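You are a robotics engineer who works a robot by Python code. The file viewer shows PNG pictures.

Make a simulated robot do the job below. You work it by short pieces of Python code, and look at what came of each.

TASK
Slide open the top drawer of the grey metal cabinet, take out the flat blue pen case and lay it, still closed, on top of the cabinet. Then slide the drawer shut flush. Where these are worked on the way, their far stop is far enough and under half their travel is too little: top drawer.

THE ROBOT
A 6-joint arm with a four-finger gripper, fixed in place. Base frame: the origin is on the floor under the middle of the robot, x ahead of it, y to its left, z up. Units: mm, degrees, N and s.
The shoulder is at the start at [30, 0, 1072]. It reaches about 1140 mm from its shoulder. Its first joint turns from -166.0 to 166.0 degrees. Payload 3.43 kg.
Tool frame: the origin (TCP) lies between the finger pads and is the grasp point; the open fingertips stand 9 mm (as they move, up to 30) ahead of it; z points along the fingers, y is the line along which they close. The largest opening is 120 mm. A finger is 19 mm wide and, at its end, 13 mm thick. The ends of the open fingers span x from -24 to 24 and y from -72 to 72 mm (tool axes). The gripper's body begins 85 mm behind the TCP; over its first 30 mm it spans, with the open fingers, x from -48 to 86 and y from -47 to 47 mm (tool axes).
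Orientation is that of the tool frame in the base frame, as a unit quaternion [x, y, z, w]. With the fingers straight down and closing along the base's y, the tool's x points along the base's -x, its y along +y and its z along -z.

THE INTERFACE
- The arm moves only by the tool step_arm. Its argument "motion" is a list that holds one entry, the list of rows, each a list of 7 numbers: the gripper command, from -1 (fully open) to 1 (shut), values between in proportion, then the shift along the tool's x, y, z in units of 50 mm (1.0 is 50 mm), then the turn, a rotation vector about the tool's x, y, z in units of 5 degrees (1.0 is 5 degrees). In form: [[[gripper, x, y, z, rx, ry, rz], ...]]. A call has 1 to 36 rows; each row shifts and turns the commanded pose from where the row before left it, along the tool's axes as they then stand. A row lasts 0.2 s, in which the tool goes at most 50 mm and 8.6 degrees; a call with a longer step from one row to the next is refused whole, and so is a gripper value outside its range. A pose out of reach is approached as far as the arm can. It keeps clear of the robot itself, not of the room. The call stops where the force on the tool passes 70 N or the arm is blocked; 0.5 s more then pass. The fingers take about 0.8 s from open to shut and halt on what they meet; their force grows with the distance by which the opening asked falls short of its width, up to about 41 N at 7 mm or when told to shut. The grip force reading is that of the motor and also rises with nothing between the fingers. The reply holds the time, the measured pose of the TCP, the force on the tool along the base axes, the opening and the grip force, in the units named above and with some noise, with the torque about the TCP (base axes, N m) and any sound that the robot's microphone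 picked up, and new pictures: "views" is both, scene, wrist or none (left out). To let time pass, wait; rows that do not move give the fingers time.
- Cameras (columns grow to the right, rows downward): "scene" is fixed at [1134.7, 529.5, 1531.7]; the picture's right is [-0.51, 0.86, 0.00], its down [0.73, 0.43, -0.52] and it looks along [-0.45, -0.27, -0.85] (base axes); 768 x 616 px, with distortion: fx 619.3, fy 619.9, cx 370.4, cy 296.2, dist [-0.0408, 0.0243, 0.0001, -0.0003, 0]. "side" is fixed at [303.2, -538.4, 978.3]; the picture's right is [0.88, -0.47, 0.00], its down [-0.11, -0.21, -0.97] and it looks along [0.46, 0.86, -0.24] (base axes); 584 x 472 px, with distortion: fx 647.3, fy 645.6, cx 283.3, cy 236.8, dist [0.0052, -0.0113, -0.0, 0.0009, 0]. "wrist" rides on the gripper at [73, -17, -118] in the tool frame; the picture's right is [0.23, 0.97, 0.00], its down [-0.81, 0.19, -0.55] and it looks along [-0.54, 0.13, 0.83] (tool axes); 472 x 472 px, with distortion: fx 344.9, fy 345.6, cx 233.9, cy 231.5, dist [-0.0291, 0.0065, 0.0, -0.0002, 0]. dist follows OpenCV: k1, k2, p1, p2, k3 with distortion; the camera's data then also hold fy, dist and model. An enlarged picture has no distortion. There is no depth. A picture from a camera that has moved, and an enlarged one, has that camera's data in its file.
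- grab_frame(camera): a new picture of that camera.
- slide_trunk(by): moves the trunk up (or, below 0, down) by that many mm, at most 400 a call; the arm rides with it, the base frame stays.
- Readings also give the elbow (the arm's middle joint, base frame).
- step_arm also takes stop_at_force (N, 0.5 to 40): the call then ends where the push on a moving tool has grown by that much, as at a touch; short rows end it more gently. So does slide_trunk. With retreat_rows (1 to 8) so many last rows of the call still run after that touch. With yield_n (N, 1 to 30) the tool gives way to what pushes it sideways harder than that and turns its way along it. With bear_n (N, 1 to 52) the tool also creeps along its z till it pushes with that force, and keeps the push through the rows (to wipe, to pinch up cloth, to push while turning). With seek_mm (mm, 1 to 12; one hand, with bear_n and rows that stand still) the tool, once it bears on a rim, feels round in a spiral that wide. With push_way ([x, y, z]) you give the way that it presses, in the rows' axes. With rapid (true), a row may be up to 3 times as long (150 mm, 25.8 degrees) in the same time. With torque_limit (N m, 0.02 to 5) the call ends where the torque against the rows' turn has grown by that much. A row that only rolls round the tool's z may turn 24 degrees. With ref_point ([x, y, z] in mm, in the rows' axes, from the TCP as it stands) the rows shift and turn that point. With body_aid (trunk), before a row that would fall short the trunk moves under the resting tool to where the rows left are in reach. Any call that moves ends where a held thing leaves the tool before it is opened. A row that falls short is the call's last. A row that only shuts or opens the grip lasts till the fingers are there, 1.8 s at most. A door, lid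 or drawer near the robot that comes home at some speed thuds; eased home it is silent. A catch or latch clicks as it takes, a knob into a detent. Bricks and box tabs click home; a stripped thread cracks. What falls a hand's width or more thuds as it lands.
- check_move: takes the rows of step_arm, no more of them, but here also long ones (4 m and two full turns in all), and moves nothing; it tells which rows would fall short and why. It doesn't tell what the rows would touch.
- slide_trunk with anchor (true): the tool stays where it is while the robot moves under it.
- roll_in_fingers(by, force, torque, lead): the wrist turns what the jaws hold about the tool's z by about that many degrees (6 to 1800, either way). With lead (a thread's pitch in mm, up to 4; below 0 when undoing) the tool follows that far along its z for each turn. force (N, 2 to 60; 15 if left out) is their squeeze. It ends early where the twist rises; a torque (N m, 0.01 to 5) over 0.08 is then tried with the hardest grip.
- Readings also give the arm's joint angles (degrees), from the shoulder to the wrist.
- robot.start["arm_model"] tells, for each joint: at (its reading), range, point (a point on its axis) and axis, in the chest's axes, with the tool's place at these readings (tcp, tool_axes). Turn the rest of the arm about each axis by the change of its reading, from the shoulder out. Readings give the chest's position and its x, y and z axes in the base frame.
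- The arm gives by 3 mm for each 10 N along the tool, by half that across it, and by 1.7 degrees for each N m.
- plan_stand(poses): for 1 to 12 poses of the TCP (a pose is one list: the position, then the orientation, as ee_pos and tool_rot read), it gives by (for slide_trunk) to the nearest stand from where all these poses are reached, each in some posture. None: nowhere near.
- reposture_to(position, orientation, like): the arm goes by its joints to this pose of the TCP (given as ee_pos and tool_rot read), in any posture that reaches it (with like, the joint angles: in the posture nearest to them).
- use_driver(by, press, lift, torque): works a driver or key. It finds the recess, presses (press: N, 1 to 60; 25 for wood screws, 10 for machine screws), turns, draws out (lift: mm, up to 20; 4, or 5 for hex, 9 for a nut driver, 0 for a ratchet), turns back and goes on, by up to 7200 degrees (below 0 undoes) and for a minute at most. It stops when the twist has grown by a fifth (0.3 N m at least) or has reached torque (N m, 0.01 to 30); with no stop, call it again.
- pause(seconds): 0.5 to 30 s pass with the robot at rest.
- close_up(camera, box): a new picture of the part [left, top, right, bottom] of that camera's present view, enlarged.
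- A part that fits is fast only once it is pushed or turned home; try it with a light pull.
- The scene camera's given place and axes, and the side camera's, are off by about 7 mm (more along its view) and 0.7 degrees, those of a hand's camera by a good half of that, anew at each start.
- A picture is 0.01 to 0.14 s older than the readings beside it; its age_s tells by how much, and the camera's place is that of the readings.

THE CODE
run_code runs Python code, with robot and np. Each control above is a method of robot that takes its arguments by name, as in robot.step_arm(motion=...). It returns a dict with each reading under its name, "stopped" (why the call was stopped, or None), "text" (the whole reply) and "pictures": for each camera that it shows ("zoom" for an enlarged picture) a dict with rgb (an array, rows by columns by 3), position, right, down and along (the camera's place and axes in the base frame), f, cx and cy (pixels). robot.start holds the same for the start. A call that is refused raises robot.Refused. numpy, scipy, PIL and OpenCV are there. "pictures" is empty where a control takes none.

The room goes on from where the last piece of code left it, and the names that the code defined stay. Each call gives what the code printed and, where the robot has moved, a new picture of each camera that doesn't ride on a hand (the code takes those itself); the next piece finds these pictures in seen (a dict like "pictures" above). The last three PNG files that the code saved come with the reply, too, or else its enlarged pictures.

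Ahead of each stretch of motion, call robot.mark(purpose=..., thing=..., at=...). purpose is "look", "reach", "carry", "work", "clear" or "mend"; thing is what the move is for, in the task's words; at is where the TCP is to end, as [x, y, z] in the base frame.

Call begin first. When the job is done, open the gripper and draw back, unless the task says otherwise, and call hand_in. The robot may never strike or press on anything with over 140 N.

Request:
begin()

```text
The code runs in /workdir/runs/start0.
t: 0.0
ee_pos: [541.5, 83.2, 959.5]
tool_rot: [0.0, 1.0, -0.001, 0.0]
ft_force: [0.7, 0.1, 0.4]
torque: [0.03, 0.0, 0.02]
grip_width: 119.6
gripper_force: 0.1
joint angles: [-9.2, 18.9, 0.0, 133.0, 0.0, 89.9, 9.2]
elbow: [159.7, 21.2, 1465.9]
trunk travel left (down, up): [-59.0, 481.0]
chest position: [2.7, 1.6, 1072.4]
chest axes: [[1.0, 0.0, -0.0026], [0.0, 1.0, -0.001], [0.0026, 0.001, 1.0]]
at 0 s; pictures: scene, side
```

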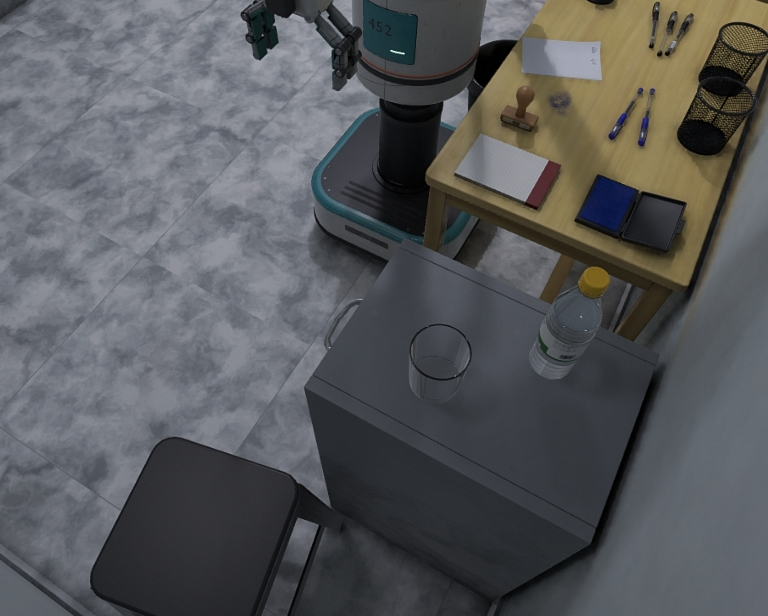

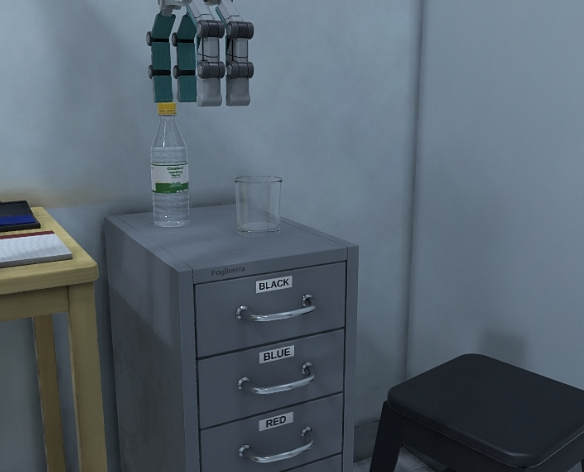

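```python
import numpy as np, cv2
from PIL import Image
print({k:(v if k!='pictures' else list(v)) for k,v in robot.start.items()})
for k,p in robot.start['pictures'].items():
    print(k,{a:b for a,b in p.items() if a!='rgb'})
w=robot.grab_frame(camera='wrist')
Image.fromarray(w['pictures']['wrist']['rgb']).resize((944,944),Image.LANCZOS).save('w0.png')
z1=robot.close_up(camera='side',box=[170,220,380,390])
Image.fromarray(z1['pictures']['zoom']['rgb']).save('z1.png')
z2=robot.close_up(camera='scene',box=[280,220,500,420])
Image.fromarray(z2['pictures']['zoom']['rgb']).save('z2.png')
for z in (z1,z2):
    print({a:(b if a!='rgb' else b.shape) for a,b in z['pictures']['zoom'].items()})
```

```text
{'stopped': None, 'text': 't: 0.0\nee_pos: [541.5, 83.2, 959.5]\ntool_rot: [0.0, 1.0, -0.001, 0.0]\nft_force: [0.7, 0.1, 0.4]\ntorque: [0.03, 0.0, 0.02]\ngrip_width: 119.6\ngripper_force: 0.1\njoint angles: [-9.2, 18.9, 0.0, 133.0, 0.0, 89.9, 9.2]\nelbow: [159.7, 21.2, 1465.9]\ntrunk travel left (down, up): [-59.0, 481.0]\nchest position: [2.7, 1.6, 1072.4]\nchest axes: [[1.0, 0.0, -0.0026], [0.0, 1.0, -0.001], [0.0026, 0.001, 1.0]]', 't': 0.0, 'ee_pos': [541.5, 83.2, 959.5], 'tool_rot': [0.0, 1.0, -0.001, 0.0], 'ft_force': [0.7, 0.1, 0.4], 'torque': [0.03, 0.0, 0.02], 'grip_width': 119.6, 'gripper_force': 0.1, 'joint angles': [-9.2, 18.9, 0.0, 133.0, 0.0, 89.9, 9.2], 'elbow': [159.7, 21.2, 1465.9], 'trunk travel left (down, up)': [-59.0, 481.0], 'chest position': [2.7, 1.6, 1072.4], 'chest axes': [[1.0, 0.0, -0.0026], [0.0, 1.0, -0.001], [0.0026, 0.001, 1.0]], 'pictures': ['scene', 'wrist', 'side'], 'arm_model': {'at': [-9.19, 18.88, 0.0, 132.96, -0.02, 89.91, 9.19], 'range': [[-164.0, 164.0], [-52.0, 84.0], [0.0, 0.0], [28.0, 167.0], [-164.0, 164.0], [-115.0, 115.0], [-172.0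, 172.0]], 'point': [[27.7, -0.9, -174.2], [27.2, -1.0, 0.8], [66.8, 5.3, 119.0], [159.1, 20.1, 394.8], [437.2, 65.2, 133.9], [535.9, 81.2, 134.1], [536.2, 81.3, 69.1]], 'axis': [[0.0026, 0.001, -1.0], [0.0, 0.0, 0.0], [0.0, 0.0, 0.0], [0.0, 0.0, 0.0], [0.9872, 0.1597, 0.0027], [-0.1597, 0.9872, 0.0003], [0.0042, 0.0009, -1.0]], 'slides': [False, False, False, False, False, False, False], 'tcp': [537.0, 81.4, -108.9], 'tool_axes': [[-1.0, 0.0, -0.0042], [0.0, 1.0, 0.0009], [0.0042, 0.0009, -1.0]]}}
scene {'position': array([1134.7,  529.5, 1531.7]), 'right': array([-0.507,  0.862,  0.   ]), 'down': array([ 0.7348,  0.4322, -0.5228]), 'along': array([-0.4506, -0.265 , -0.8525]), 'f': 619.3, 'cx': 370.4, 'cy': 296.2, 'fy': 619.9, 'dist': array([-0.0408,  0.0243,  0.0001, -0.0003,  0.    ]), 'model': 'radial', 'age_s': 0.019}
wrist {'position': array([ 468.5,   66. , 1077.2]), 'right': array([-0.2309,  0.973 , -0.0016]), 'down': array([0.8116, 0.1934, 0.5514]), 'along': array([ 0.5368,  0.1259, -0.8342]), 'f': 344.9, 'cx': 233.9, 'cy': 231.5, 'fy': 345.6, 'dist': array([-0.0291,  0.0065,  0.    , -0.0002,  0.    ]), 'model': 'radial', 'age_s': 0.033}
side {'position': array([ 303.2, -538.4,  978.3]), 'right': array([ 0.8815, -0.4721,  0.    ]), 'down': array([-0.1121, -0.2094, -0.9714]), 'along': array([ 0.4586,  0.8563, -0.2375]), 'f': 647.3, 'cx': 283.3, 'cy': 236.8, 'fy': 645.6, 'dist': array([ 0.0052, -0.0113, -0.    ,  0.0009,  0.    ]), 'model': 'radial', 'age_s': 0.042}
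{'position': array([ 303.2, -538.4,  978.3]), 'right': array([ 0.8815, -0.4721,  0.    ]), 'down': array([-0.1121, -0.2094, -0.9714]), 'along': array([ 0.4586,  0.8563, -0.2375]), 'f': 1800.1, 'cx': 315.0, 'cy': 47.2, 'age_s': 0.042, 'rgb': (475, 584, 3)}
{'position': array([1134.7,  529.5, 1531.7]), 'right': array([-0.507,  0.862,  0.   ]), 'down': array([ 0.7348,  0.4322, -0.5228]), 'along': array([-0.4506, -0.265 , -0.8525]), 'f': 1898.6, 'cx': 323.4, 'cy': 233.8, 'age_s': 0.019, 'rgb': (614, 768, 3)}
at 0 s; pictures: w0.png, z1.png, z2.png
```

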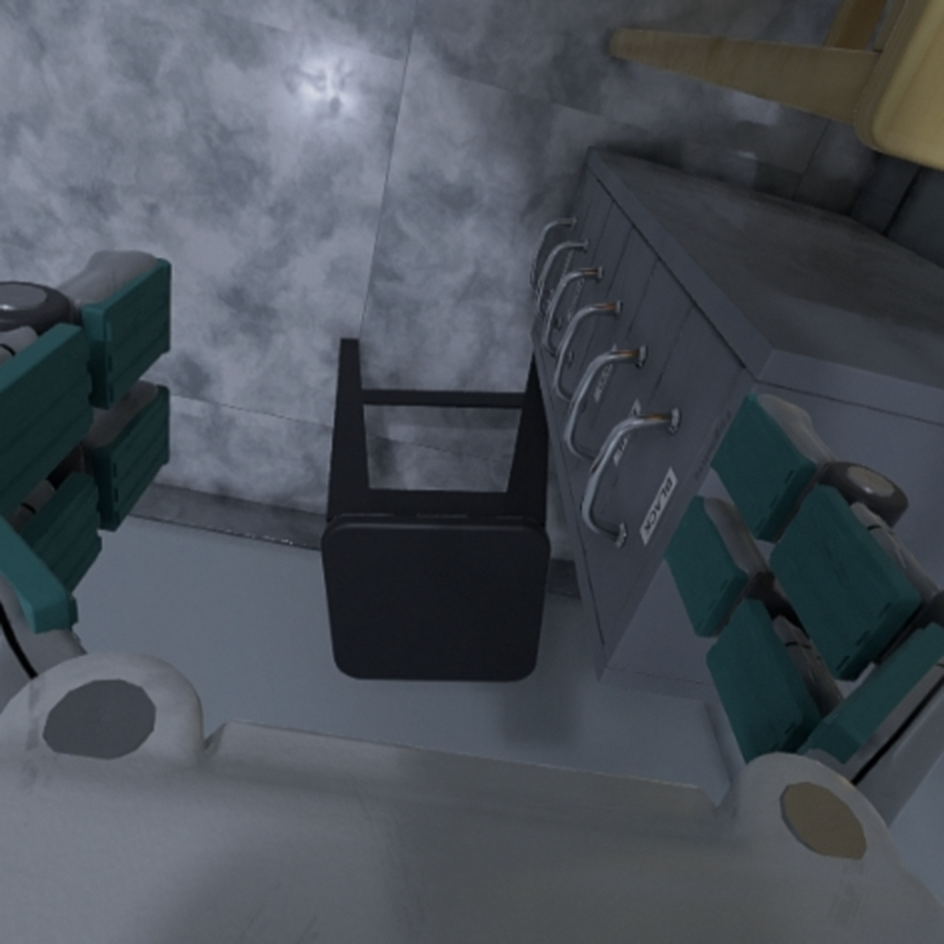

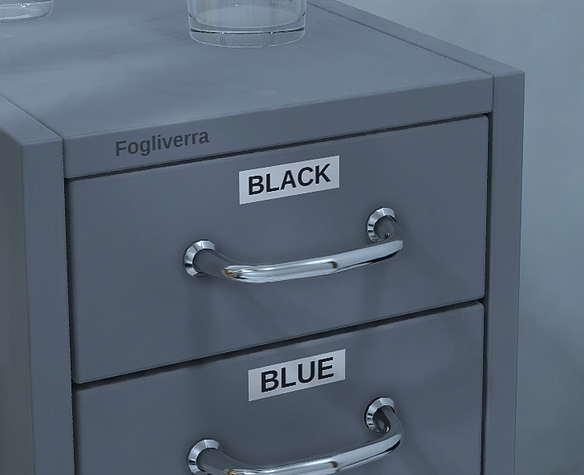

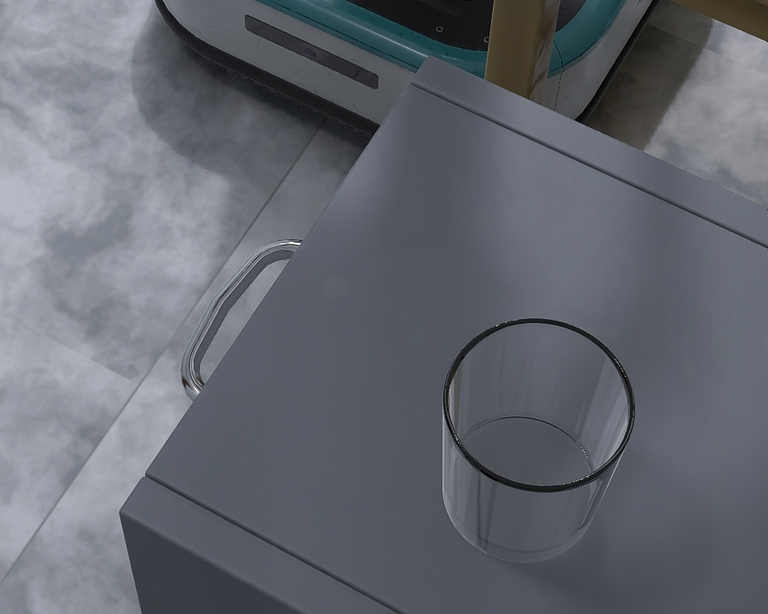

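```python
from scipy.spatial.transform import Rotation as Rot
np.set_printoptions(precision=1,suppress=True)
def ray(p,u,v):
    K=np.array([[p['f'],0,p['cx']],[0,p.get('fy',p['f']),p['cy']],[0,0,1.]])
    d=np.array(p.get('dist',np.zeros(5)),float)
    x,y=cv2.undistortPoints(np.array([[[u,v]]],float),K,d)[0,0]
    r=np.array(p['right'])*x+np.array(p['down'])*y+np.array(p['along'])
    return np.array(p['position'],float),r/np.linalg.norm(r)
def tri(*obs):
    A=np.zeros((3,3));b=np.zeros(3);rs=[ray(*o) for o in obs]
    for o,d in rs:
        M=np.eye(3)-np.outer(d,d);A+=M;b+=M@o
    X=np.linalg.solve(A,b)
    return X,[round(float(np.linalg.norm(np.cross(X-o,d))),1) for o,d in rs]
def onz(p,u,v,z):
    o,d=ray(p,u,v);return o+d*(z-o[2])/d[2]
def onplane(p,u,v,P,n):
    o,d=ray(p,u,v);return o+d*((np.array(P)-o)@n)/(d@n)
def proj(p,X):
    X=np.atleast_2d(X)-p['position']
    c=np.stack([X@p['right'],X@p['down'],X@p['along']],1)
    K=np.array([[p['f'],0,p['cx']],[0,p.get('fy',p['f']),p['cy']],[0,0,1.]])
    return cv2.projectPoints(c,np.zeros(3),np.zeros(3),K,np.array(p.get('dist',np.zeros(5)),float))[0][:,0]
S=robot.start['pictures']['scene'];D=robot.start['pictures']['side'];W=w['pictures']['wrist']
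Z1=z1['pictures']['zoom'];Z2=z2['pictures']['zoom']
h=lambda u,v:((u+.5)/2-.5,(v+.5)/2-.5)
print('FL',tri((Z1,24,146),(Z2,428,57)), tri((Z1,24,146),(Z2,428,57),(W,*h(775,350))), tri((Z1,24,146),(W,*h(775,350))))
print('FR',tri((Z1,524,72),(Z2,120,512)),tri((Z1,524,72),(Z2,120,512),(W,*h(600,680))),tri((Z1,524,72),(W,*h(600,680))))
print('BL',tri((D,104,217),(S,659,354)))
print('h base L',tri((Z1,199,259),(W,*h(675,420))))
print('h base R',tri((Z1,381,225),(W,*h(622,536))))
print('h mid',tri((Z1,325,266),(W,*h(595,475))),tri((Z1,325,266),(W,*h(595,475)),(Z2,218,300)))
print('glass',tri((D,258,231),(S,436,379)),tri((D,258,180),(S,440,352)))
print('bottle cap',tri((D,166,104),(S,595,277)))
z3=robot.close_up(camera='wrist',box=[260,150,400,290]);Z3=z3['pictures']['zoom']
Image.fromarray(Z3['rgb']).resize((944,944),Image.LANCZOS).save('z3.png');print(Z3['rgb'].shape)
z4=robot.close_up(camera='side',box=[120,0,290,137]);Z4=z4['pictures']['zoom']
Image.fromarray(Z4['rgb']).save('z4.png')
z5=robot.close_up(camera='scene',box=[220,0,380,128]);Z5=z5['pictures']['zoom']
Image.fromarray(Z5['rgb']).save('z5.png')
```

```text
FL (array([578.9, 270.5, 720.9]), [3.7, 3.7]) (array([580.6, 270.2, 721.6]), [5.2, 2.5, 2.9]) (array([578.9, 268.8, 723.7]), [3.9, 3.9])
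FR (array([879.1, 275.7, 721.4]), [4.7, 4.7]) (array([877.5, 272.7, 718.8]), [6.3, 4.6, 3.9]) (array([865.4, 264.2, 726.2]), [0.1, 0.1])
BL (array([574.5, 693. , 719.8]), [1.7, 1.7])
h base L (array([669.1, 265.6, 650.8]), [3.3, 3.3])
h base R (array([777.5, 265.3, 651.9]), [3.0, 3.0])
h mid (array([723.8, 225.4, 652.1]), [5.6, 5.6]) (array([728.3, 228.1, 648. ]), [7.7, 4.5, 3.6])
glass (array([776.1, 429.6, 724.3]), [3.3, 3.3]) (array([777.3, 428. , 812. ]), [4.3, 4.3])
bottle cap (array([662.5, 555.7, 935.2]), [2.1, 2.1])
(472, 472, 3)
at 0 s; pictures: z3.png, z4.png, z5.png
```

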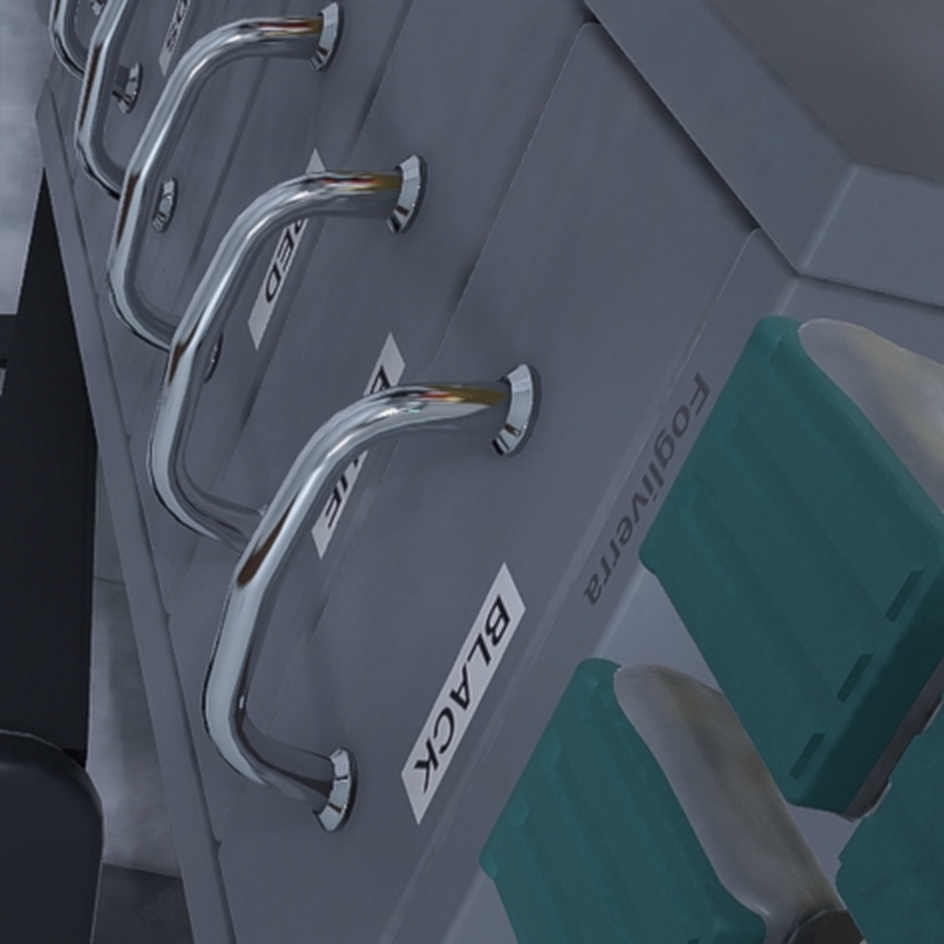

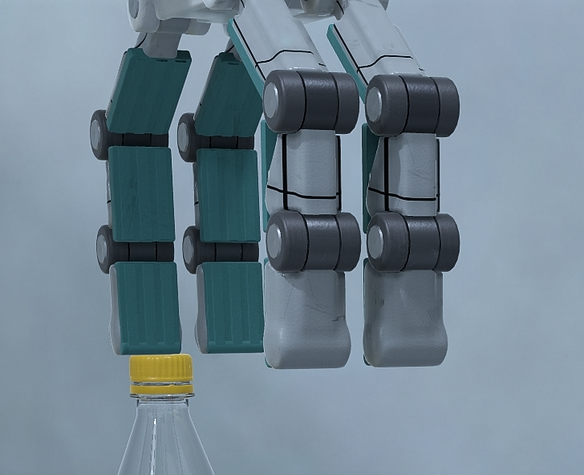

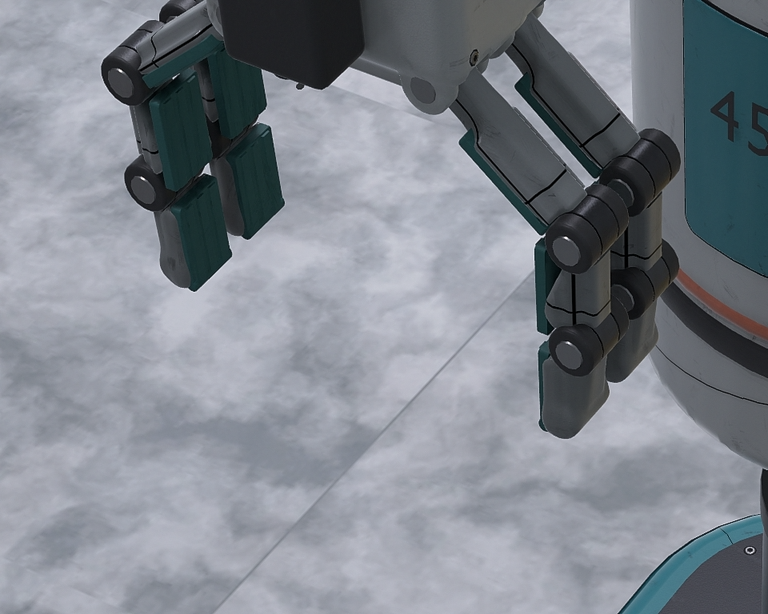

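```python
def zoom(cam,box,name,scale=1,gamma=0.7):
    z=robot.close_up(camera=cam,box=box)['pictures']['zoom']
    im=(255*(z['rgb']/255.)**gamma).astype(np.uint8)
    im=Image.fromarray(im)
    if scale!=1: im=im.resize((im.width*scale,im.height*scale),Image.LANCZOS)
    im.save(name);return z
Z6=zoom('side',[90,170,260,307],'z6.png',2)
Z7=zoom('scene',[450,320,750,560],'z7.png')
Z8=zoom('wrist',[240,250,360,370],'z8.png',2)
tips=np.array([[517.5,143,950.5],[536.5,143,950.5],[546.5,143,950.5],[565.5,143,950.5],[517.5,23.4,950.5],[536.5,23.4,950.5],[546.5,23.4,950.5],[565.5,23.4,950.5]])
print(proj(Z4,tips));print(proj(Z5,tips));print(proj(W,tips)*2+.5)
```

```text
[[132.2 365.7]
 [191.  364.6]
 [221.3 364. ]
 [277.9 362.8]
 [271.5 381.9]
 [338.3 380.3]
 [372.7 379.5]
 [436.6 377.9]]
[[651.4 353.6]
 [618.3 390.1]
 [600.7 409.7]
 [566.6 447.4]
 [322.2 224.2]
 [287.1 258.2]
 [268.4 276.4]
 [232.3 311.5]]
[[777.  389.8]
 [736.9 464.5]
 [717.8 500. ]
 [684.7 561.2]
 [184.  255.7]
 [182.7 348.4]
 [182.3 391.9]
 [181.6 466.3]]
at 0 s; pictures: z6.png, z7.png, z8.png
```

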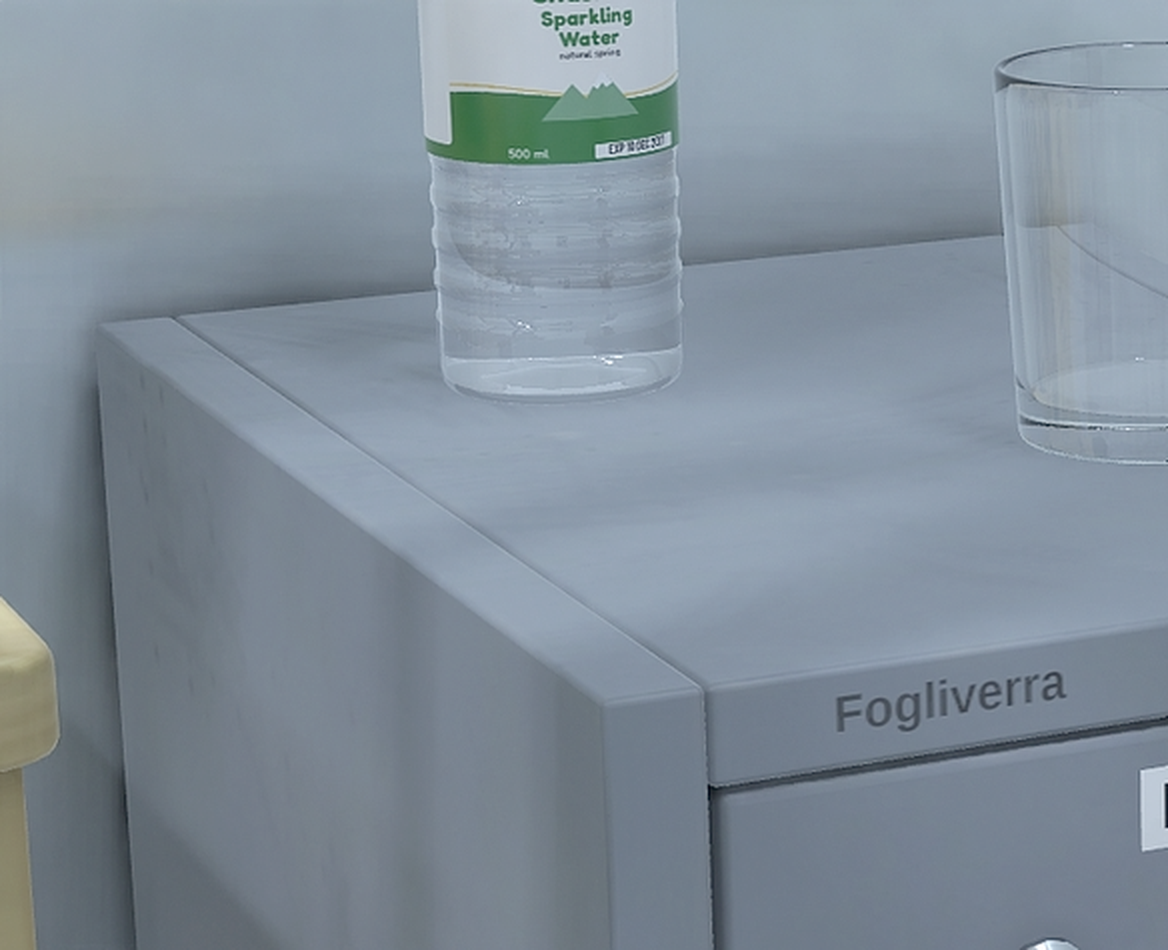

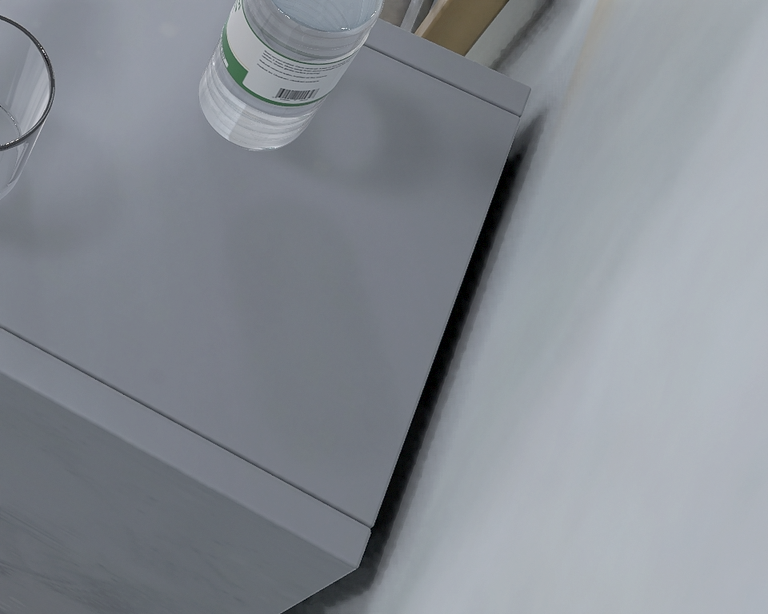

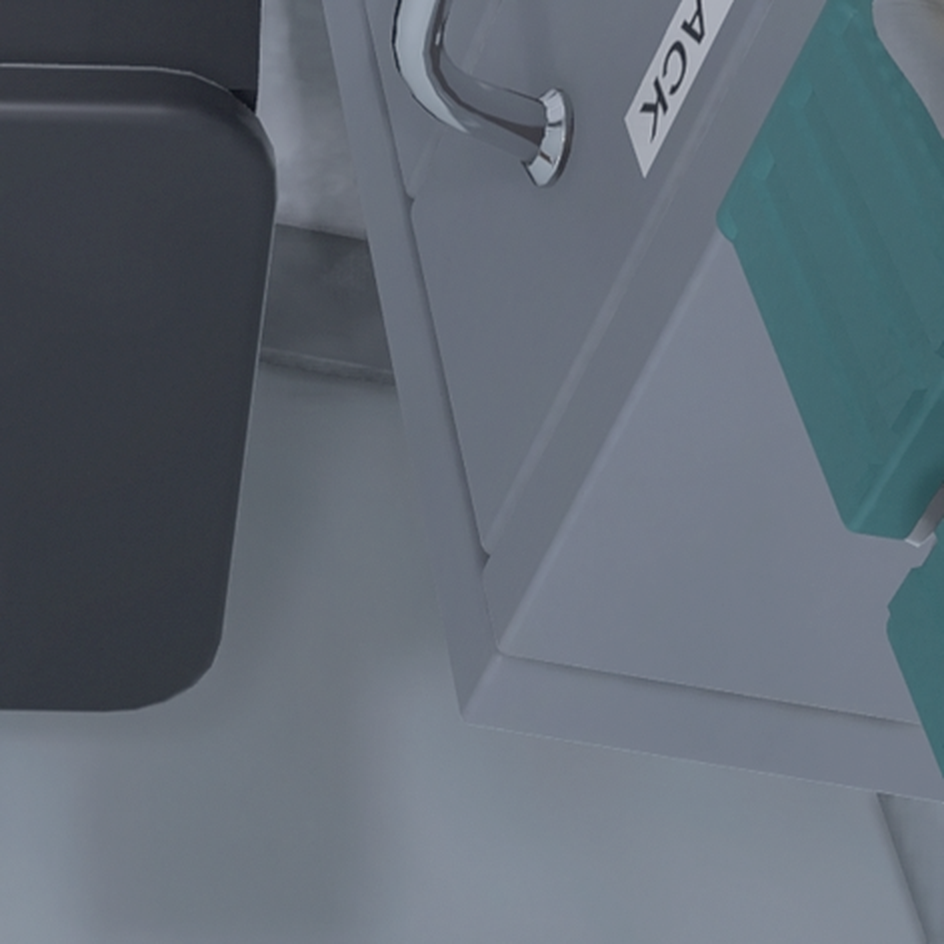

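```python
from scipy.optimize import least_squares
def adj(p,c):
    q=dict(p);R=Rot.from_rotvec(np.radians(c[3:6])).as_matrix()
    q['position']=np.array(p['position'])+c[:3]
    for k in('right','down','along'):q[k]=R@np.array(p[k])
    return q
camid={id(x):0 for x in (S,Z2,Z5,Z7)};camid.update({id(x):1 for x in (D,Z1,Z4,Z6)});camid.update({id(x):2 for x in (W,Z3,Z8)})
def model(x):
    x0,y0,yaw,Wd,Dp,H,t,lw,lz0,lz1,hw,hz,tz,ty=x[18:]
    R=Rot.from_euler('z',yaw,degrees=True).as_matrix()
    P=lambda a,b,c:np.array([x0,y0,0])+R@np.array([a,b,c])
    o=[(P(0,0,H),[(Z6,*h(606,704)),(Z2,428,57),(Z3,*h(853,165))]),
       (P(t,0,H),[(Z6,*h(703,689)),(Z2,412,84),(Z3,*h(800,274))]),
       (P(Wd,0,H),[(Z1,524,72),(Z2,120,512),(Z8,*h(463,720))]),
       (P(Wd-t,0,H),[(Z1,494,77),(Z2,146,474),(Z8,*h(499,652))]),
       (P(0,Dp,H),[(Z6,*h(98,325)),(Z7,530,88)]),
       (P(t,Dp,H),[(Z6,*h(174,317)),(Z7,520,116)]),
       (P(Wd,Dp,H),[(Z7,359,567)]),(P(Wd-t,Dp,H),[(Z7,372,528)]),
       (P(Wd/2-lw,0,lz1),[(Z1,239,171),(Z3,*h(526,609))]),
       (P(Wd/2+lw,0,lz1),[(Z1,339,155),(Z3,*h(417,824))]),
       (P(Wd/2-lw,0,lz0),[(Z1,240,204),(Z3,*h(505,563))]),
       (P(Wd/2+lw,0,lz0),[(Z1,339,188),(Z3,*h(401,775))]),
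       (P(Wd/2-hw,-1,hz),[(Z1,199,258),(Z3,*h(518,409))]),
       (P(Wd/2+hw,-1,hz),[(Z1,381,225),(Z3,*h(337,790))]),
       (np.array([517.5,83.2+ty,tz]),[(Z4,114,353),(W,*h(752,393))]),
       (np.array([536.5,83.2+ty,tz]),[(Z4,180,353),(W,*h(710,464))]),
       (np.array([546.5,83.2+ty,tz]),[(Z4,203,352),(W,*h(697,496))]),
       (np.array([565.5,83.2-ty,tz]),[(Z5,194,291),(W,*h(169,463))]),
       (np.array([546.5,83.2-ty,tz]),[(Z5,231,257),(W,*h(169,385))]),
       (np.array([536.5,83.2-ty,tz]),[(Z5,249,239),(W,*h(170,349))]),
       (np.array([517.5,83.2-ty,tz]),[(Z5,284,205),(W,*h(171,259))]),
       ]
    return o
def res(x,verbose=False):
    r=[]
    for i,(X,obs) in enumerate(model(x)):
        for p,u,v in obs:
            c=camid[id(p)];o,d=ray(adj(p,x[6*c:6*c+6]),u,v)
            e=np.cross(X-o,d);r+=list(e/(0.6 if i<14 else 1.5))
            if verbose:print(i,c,round(np.linalg.norm(e),1),end='; ')
    for c,(sp,sr) in enumerate([(5,.45),(5,.45),(2.8,.3)]):
        r+=list(x[6*c:6*c+3]/sp)+list(x[6*c+3:6*c+6]/sr)
    r+=[(x[-2]-950.5)/1.5,(x[-1]-59.8)/1.]
    return np.array(r)
x0=np.r_[np.zeros(18),578,268,0,295,425,721,18,30,675,695,54,651,950.5,59.8]
sol=least_squares(res,x0);res(sol.x,True)
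np.set_printoptions(precision=2)
print();print(sol.x[:18].reshape(3,6));print(sol.x[18:]);print(np.sqrt(np.diag(np.linalg.inv(sol.jac.T@sol.jac)))[18:])
CS,CD,CW=sol.x[:18].reshape(3,6)
print('floor corner',onz(adj(W,CW),*h(588,150),0))
```

```text
0 1 0.5; 0 0 0.6; 0 2 0.3; 1 1 0.2; 1 0 1.0; 1 2 0.6; 2 1 0.4; 2 0 0.5; 2 2 0.5; 3 1 0.8; 3 0 0.7; 3 2 0.3; 4 1 0.4; 4 0 0.4; 5 1 0.2; 5 0 0.4; 6 0 0.5; 7 0 0.2; 8 1 0.8; 8 2 0.8; 9 1 0.8; 9 2 0.8; 10 1 0.5; 10 2 0.3; 11 1 0.6; 11 2 0.2; 12 1 0.2; 12 2 0.4; 13 1 0.4; 13 2 0.4; 14 1 0.9; 14 2 0.7; 15 1 1.2; 15 2 0.9; 16 1 1.1; 16 2 0.4; 17 0 0.8; 17 2 0.3; 18 0 0.3; 18 2 1.1; 19 0 0.5; 19 2 0.4; 20 0 0.5; 20 2 0.5; 
[[ 1.39  0.75 -6.08  0.1   0.05 -0.67]
 [ 2.16 -0.56 -5.55  0.15  0.01 -0.17]
 [-2.11  2.14  3.3   0.42  0.05  0.34]]
[581.84 279.07   0.03 299.32 421.48 717.59  20.85  30.22 667.01 685.19
  55.52 642.03 950.6   60.14]
[1.02 1.33 0.17 1.36 1.99 2.   0.33 0.27 2.18 2.11 0.42 2.27 1.29 0.64]
floor corner [589.49 283.68   0.  ]
at 0 s; pictures: none, as the robot has not moved
```

```python
np.set_printoptions(precision=1)
Sa,Da,Wa=adj(S,CS),adj(D,CD),adj(W,CW)
hz=sol.x[18+11]
print('wrist centreline')
for uv in [(490,409),(400,408),(345,435),(300,490),(258,570),(232,650),(225,715),(250,765),(320,790)]:
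    print(onz(adj(Z3,CW),*h(*uv),hz))
print('scene')
for uv in [(298,248),(270,252),(245,275),(222,302),(203,335),(191,368),(194,388)]:
    print(onz(adj(Z2,CS),*uv,hz))
# finger profile on plane x=565.5
tcp=np.array([541.5,83.2,959.5])
for n,uv in dict(k1=(567,356),k1out=(585,364),k1in=(549,348),k2=(565,251),k2out=(584,260),tip=(563,438),tipout=(578,415),base=(421,93)).items():
    print(n,onplane(adj(Z5,CS),*uv,[565.5,0,0],np.array([1.,0,0]))-tcp)
print('stool',tri((Sa,168,438),(Da,470,354)),tri((Sa,300,480),(Da,470,354)),tri((Sa,168,438),(Wa,*h(328,530))),tri((Sa,298,480),(Da,388,392),(Wa,*h(545,532))))
print('glass',tri((Da,258,180),(Sa,440,352)),'bottle',tri((Da,166,104),(Sa,595,277)))
print('table corner',tri((Da,96,263),(Sa,427,177)))
zoom('side',[130,0,280,120],'z9.png',2)
zoom('scene',[200,0,500,240],'z10.png',1)
```

```text
wrist centreline
[677.8 272.5 642. ]
[682.2 253.1 642. ]
[691.5 243.8 642. ]
[707.4 239.1 642. ]
[730.2 237.2 642. ]
[753.1 238.9 642. ]
[771.8 243.7 642. ]
[785.  254.7 642. ]
[788.4 274.  642. ]
scene
[679.9 255.1 642. ]
[689.6 243.2 642. ]
[708.8 238.9 642. ]
[729.2 236.8 642. ]
[751.3 238.6 642. ]
[771.1 243.4 642. ]
[780.3 250.9 642. ]
k1 [24.  72.4 21.1]
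k1out [24.  78.3 20.7]
k1in [24.  66.5 21.4]
k2 [24.  73.5 55.8]
k2out [24.  79.4 55.2]
tip [24.  69.5 -8.7]
tipout [24.  75.1  1.8]
base [24.  30.4 88.3]
stool (array([1001.1,  111.9,  574.9]), [23.4, 23.4]) (array([1009.1,  250.5,  522.9]), [70.5, 70.5]) (array([1002.4,   33.9,  445.8]), [1.7, 1.7]) (array([948.6, 280.3, 446.5]), [0.9, 3.2, 2.7])
glass (array([781.9, 433.1, 809.3]), [0.8, 0.8]) bottle (array([669. , 562.2, 933.3]), [0.2, 0.2])
table corner (array([470.5, 261.2, 748.9]), [1.4, 1.4])
at 0 s; pictures: z9.png, z10.png
```

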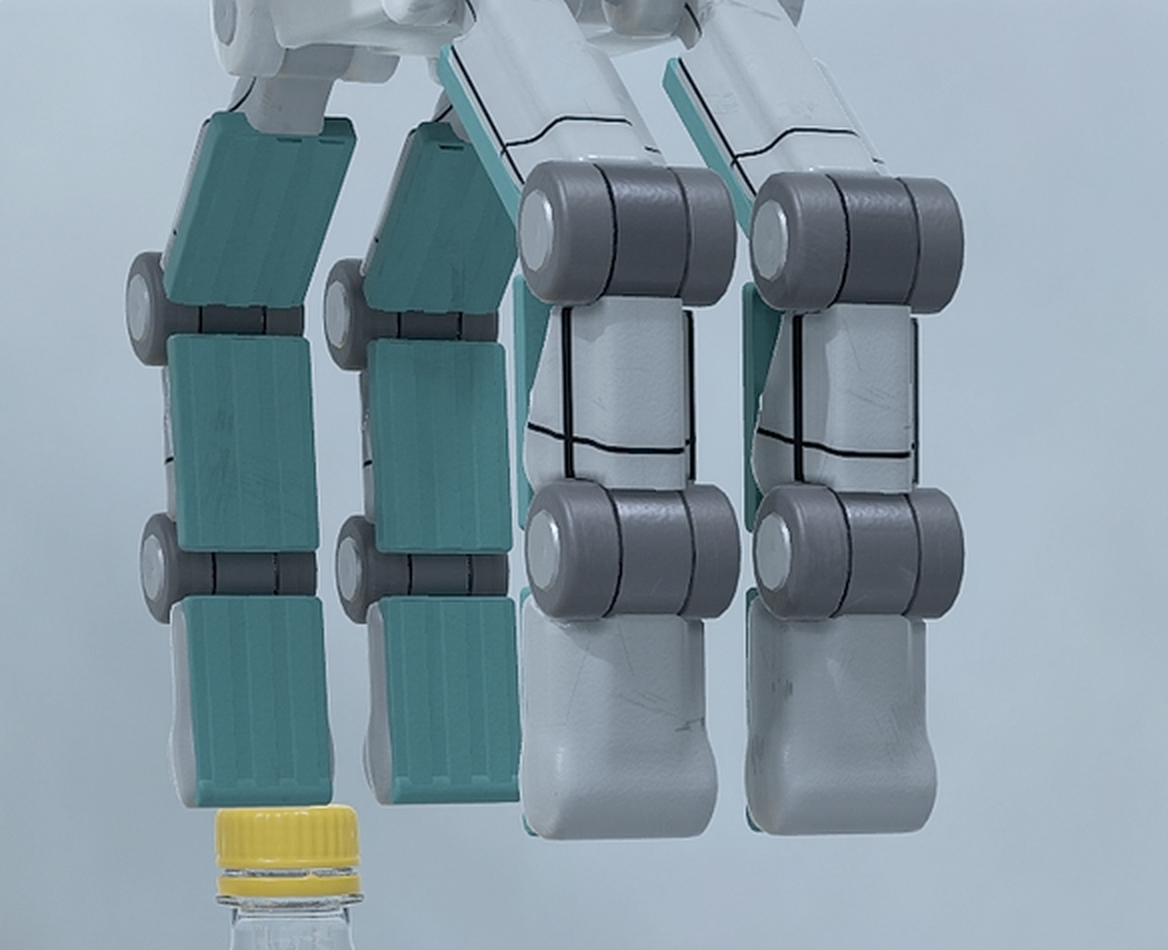

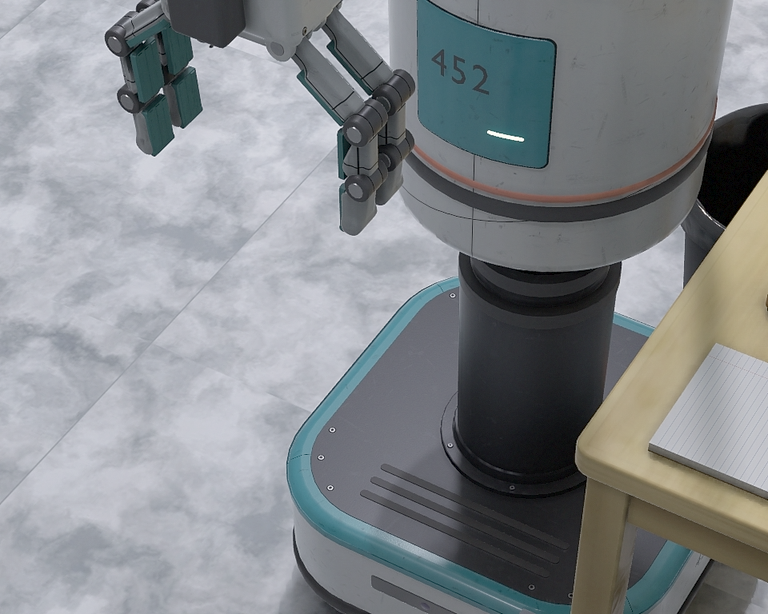

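```python
last=robot.start
def pose(r=None):
    r=r or last
    return np.array(r['ee_pos'],float),Rot.from_quat(r['tool_rot'])
G=lambda w:float(np.clip(1-w/60.,-1,1))
def curve(pts,rad=60):
    pts=[np.array(p,float) for p in pts];out=[pts[0]]
    for i in range(1,len(pts)-1):
        a,b,c=pts[i-1:i+2];la,lc=np.linalg.norm(a-b),np.linalg.norm(c-b)
        rr=rad[i-1] if hasattr(rad,'__len__') else rad
        ra=min(rr,la*(0.5 if i>1 else .9));rc=min(rr,lc*(0.5 if i<len(pts)-2 else .9))
        p0=b+(a-b)/la*ra;p2=b+(c-b)/lc*rc
        for t in np.linspace(0,1,20):out.append((1-t)**2*p0+2*t*(1-t)*b+t*t*p2)
    out.append(pts[-1]);out=np.array(out)
    s=np.r_[0,np.cumsum(np.linalg.norm(np.diff(out,axis=0),axis=1))]
    return out,s
def plan(pts,R1=None,g0=None,g1=None,step=40,rad=60,rspan=(0,1),gspan=(0,1),start=None,ramp=2,rstep=7.5):
    p0,R0=start or pose();R1=R1 if R1 is not None else R0
    g1=g0 if g1 is None else g1
    c,s=curve([p0]+list(pts),rad);L=s[-1];rv=(R0.inv()*R1).as_rotvec()
    for n in range(1,80):
        v=np.array([min(1,(i+1)/(ramp+1),(n-i)/(ramp+1)) for i in range(n)]);f=np.cumsum(v)/v.sum()
        fr=np.clip((f-rspan[0])/(rspan[1]-rspan[0]),0,1)
        if (np.diff(np.r_[0,f]).max()*L<=step) and np.diff(np.r_[0,fr]).max()*np.degrees(np.linalg.norm(rv))<=rstep:break
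    fg=np.clip((f-gspan[0])/(gspan[1]-gspan[0]),0,1)
    rows=[];p,R=p0,R0;tr=[]
    for a,b,gg in zip(f,fr,fg):
        q=np.array([np.interp(a*L,s,c[:,k]) for k in range(3)]);Q=R0*Rot.from_rotvec(rv*b)
        rows.append([float(g0+(g1-g0)*gg)]+[float(x) for x in R.inv().apply(q-p)/50]+[float(x) for x in np.degrees((R.inv()*Q).as_rotvec())/5])
        p,R=q,Q;tr.append(q)
    plan.trace=np.array(tr)
    return rows
def go(rows,**k):
    global last
    last=robot.step_arm(motion=[rows],**k);print(last['text']);print('stopped:',last['stopped']);return last
Rdown=Rot.from_quat([0,1,0,0])
Rh=Rot.from_euler('x',15,degrees=True)*Rdown
zh=Rh.apply([0,0,1]);print(zh)
B=np.array([731.5,238,642.]);Pg=B-16*zh;Ppre=Pg-55*zh
print(robot.plan_stand(poses=[list(Pg)+list(Rh.as_quat()),list(Pg+[0,-350,0])+list(Rh.as_quat()),[731,100,630]+list(Rdown.as_quat()),[660,370,750]+list(Rdown.as_quat())])['text'])
rows=plan([Ppre-70*zh,Ppre],Rh,-1,G(30),rspan=(0,.85),gspan=(0,.7))
print(len(rows),robot.check_move(motion=[rows])['text'])
robot.mark(purpose='reach',thing='top drawer handle',at=[float(x) for x in Pg])
r=go(rows,views='wrist');W1=r['pictures']['wrist']
Image.fromarray(W1['rgb']).resize((944,944),Image.LANCZOS).save('w1.png')
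Z11=zoom('side',[190,200,380,354],'z11.png',2)
```

```text
[ 0.   0.3 -1. ]
by: 0.0
11 every row is in reach
t: 3.4
ee_pos: [730.3, 219.5, 713.4]
tool_rot: [-0.002, 0.992, 0.13, 0.001]
ft_force: [-0.4, -0.7, 0.0]
torque: [0.02, 0.0, 0.01]
grip_width: 29.6
gripper_force: 0.0
joint angles: [-12.5, 64.2, 0.0, 141.6, 14.6, 86.5, 11.8]
elbow: [393.9, 82.2, 1256.5]
joints allow a turn about the tool's z of: [160.0, -180.0]
trunk travel left (down, up): [-59.0, 481.0]
chest position: [2.8, 2.5, 1070.9]
chest axes: [[1.0, 0.0, -0.004], [0.0, 1.0, -0.0014], [0.004, 0.0014, 1.0]]
stopped: None
at 3 s; pictures: scene, side, w1.png, z11.png
```

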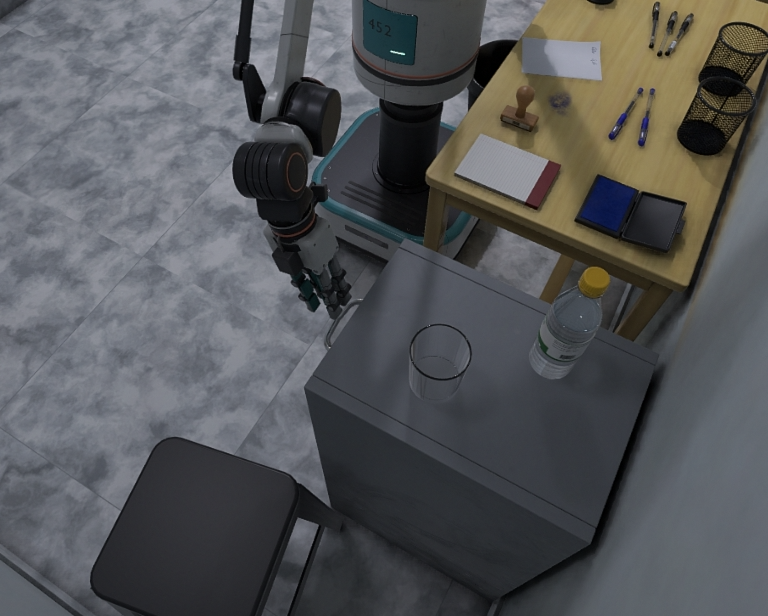

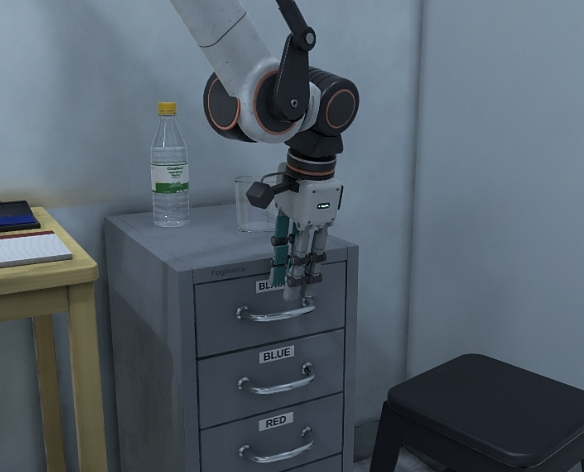

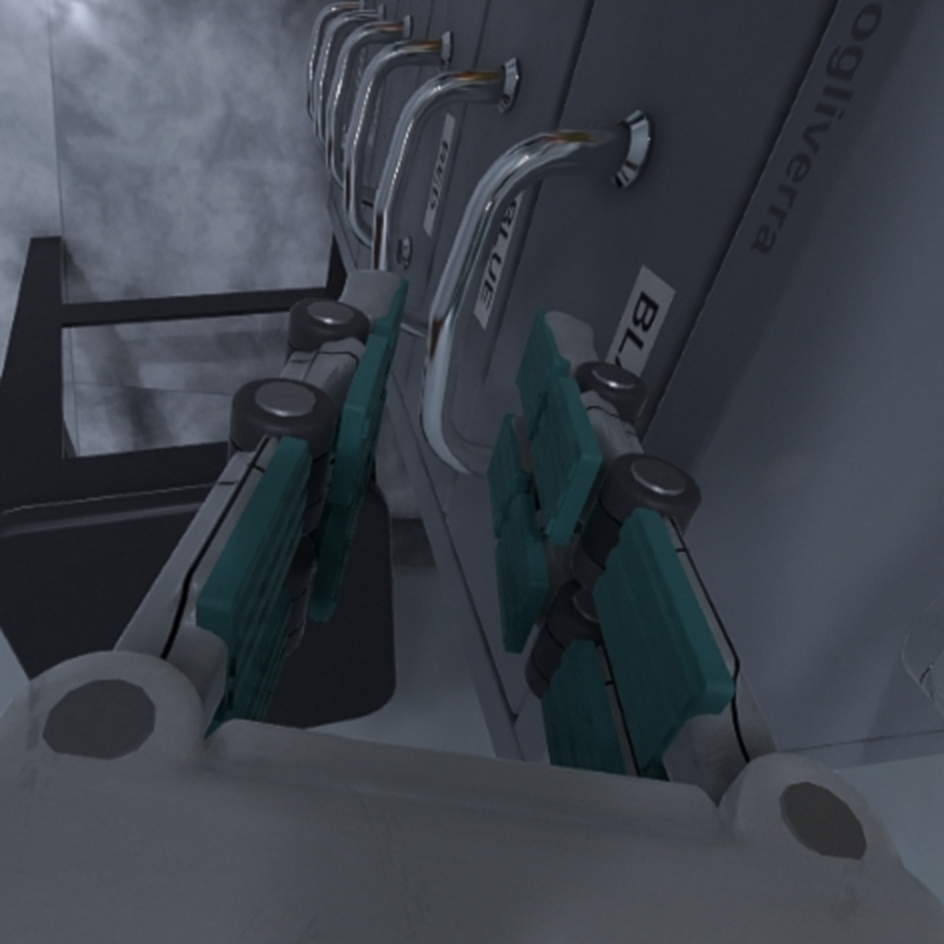

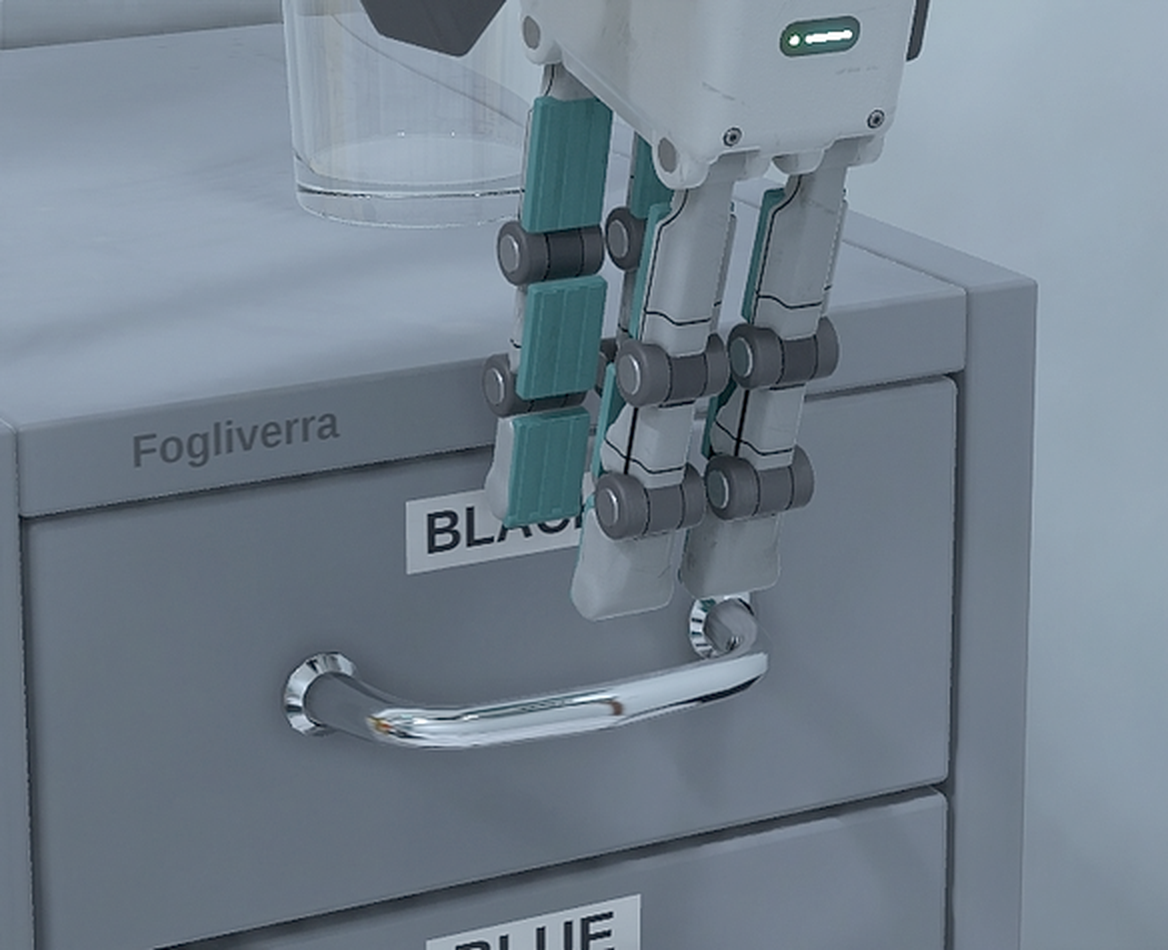

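```python
R00=Rot.from_quat(robot.start['tool_rot'])
def wadj(p,R=None):
    R=R if R is not None else pose()[1];M=R*R00.inv()
    return adj(p,np.r_[M.apply(CW[:3]),M.apply(CW[3:])])
W1a=wadj(W1);Z11a=adj(Z11,CD)
print('base L',tri((W1a,*h(634,149)),(Z11a,*h(321,693))),tri((W1a,*h(634,149)),(adj(Z3,CW),*h(518,409))))
print('label TL',tri((W1a,*h(676,290)),(Z11a,*h(406,501))),'BL',tri((W1a,*h(643,265)),(Z11a,*h(407,574))))
print('bar mid',tri((W1a,*h(437,325)),(Z11a,*h(612,704))))
for uv in [(490,195),(460,255),(438,320),(433,400)]:print(onz(W1a,*h(*uv),642))
X,e=tri((W1a,*h(541,313)),(Z11a,*h(507,527)));p,R=pose();print('tip',X,e,R.inv().apply(X-p))
```

```text
base L (array([675.9, 276. , 642.8]), [0.2, 0.2]) (array([676. , 277.5, 642.1]), [0.9, 0.9])
label TL (array([698.6, 274.8, 687.4]), [0.0, 0.0]) BL (array([699.1, 275.6, 668.8]), [0.2, 0.2])
bar mid (array([732.4, 232.3, 644.6]), [1.3, 1.3])
[695.3 238.9 642. ]
[712.9 234.6 642. ]
[733.2 232.7 642. ]
[760.5 237.2 642. ]
tip [708.3 241.1 689. ] [0.2, 0.2] [21.9 14.7 29.1]
at 3 s; pictures: none, as the robot has not moved
```

```python
B=np.array([731,234.8,643.5]);Pg=B-15*zh
robot.mark(purpose='reach',thing='top drawer handle',at=[float(x) for x in Pg])
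rows=plan([Pg],Rh,G(30),step=16)+[[1,0,0,0,0,0,0]]
r=go(rows,views='wrist');W2=r['pictures']['wrist']
Image.fromarray(W2['rgb']).resize((944,944),Image.LANCZOS).save('w2.png')
Z12=zoom('side',[190,200,380,354],'z12.png',2)
```

```text
t: 5.4
ee_pos: [730.4, 232.6, 655.6]
tool_rot: [-0.008, 0.991, 0.133, 0.0]
ft_force: [0.4, 0.8, 0.3]
torque: [0.02, -0.25, 0.75]
grip_width: 13.3
gripper_force: 40.3
joint angles: [-13.4, 71.1, 0.0, 144.2, 14.8, 86.4, 12.1]
elbow: [414.1, 93.4, 1206.3]
joints allow a turn about the tool's z of: [160.0, -180.0]
trunk travel left (down, up): [-59.0, 481.0]
chest position: [2.9, 2.7, 1070.9]
chest axes: [[1.0, 0.0002, -0.0041], [-0.0002, 1.0, -0.0016], [0.0041, 0.0016, 1.0]]
stopped: None
at 5 s; pictures: scene, side, w2.png, z12.png
```

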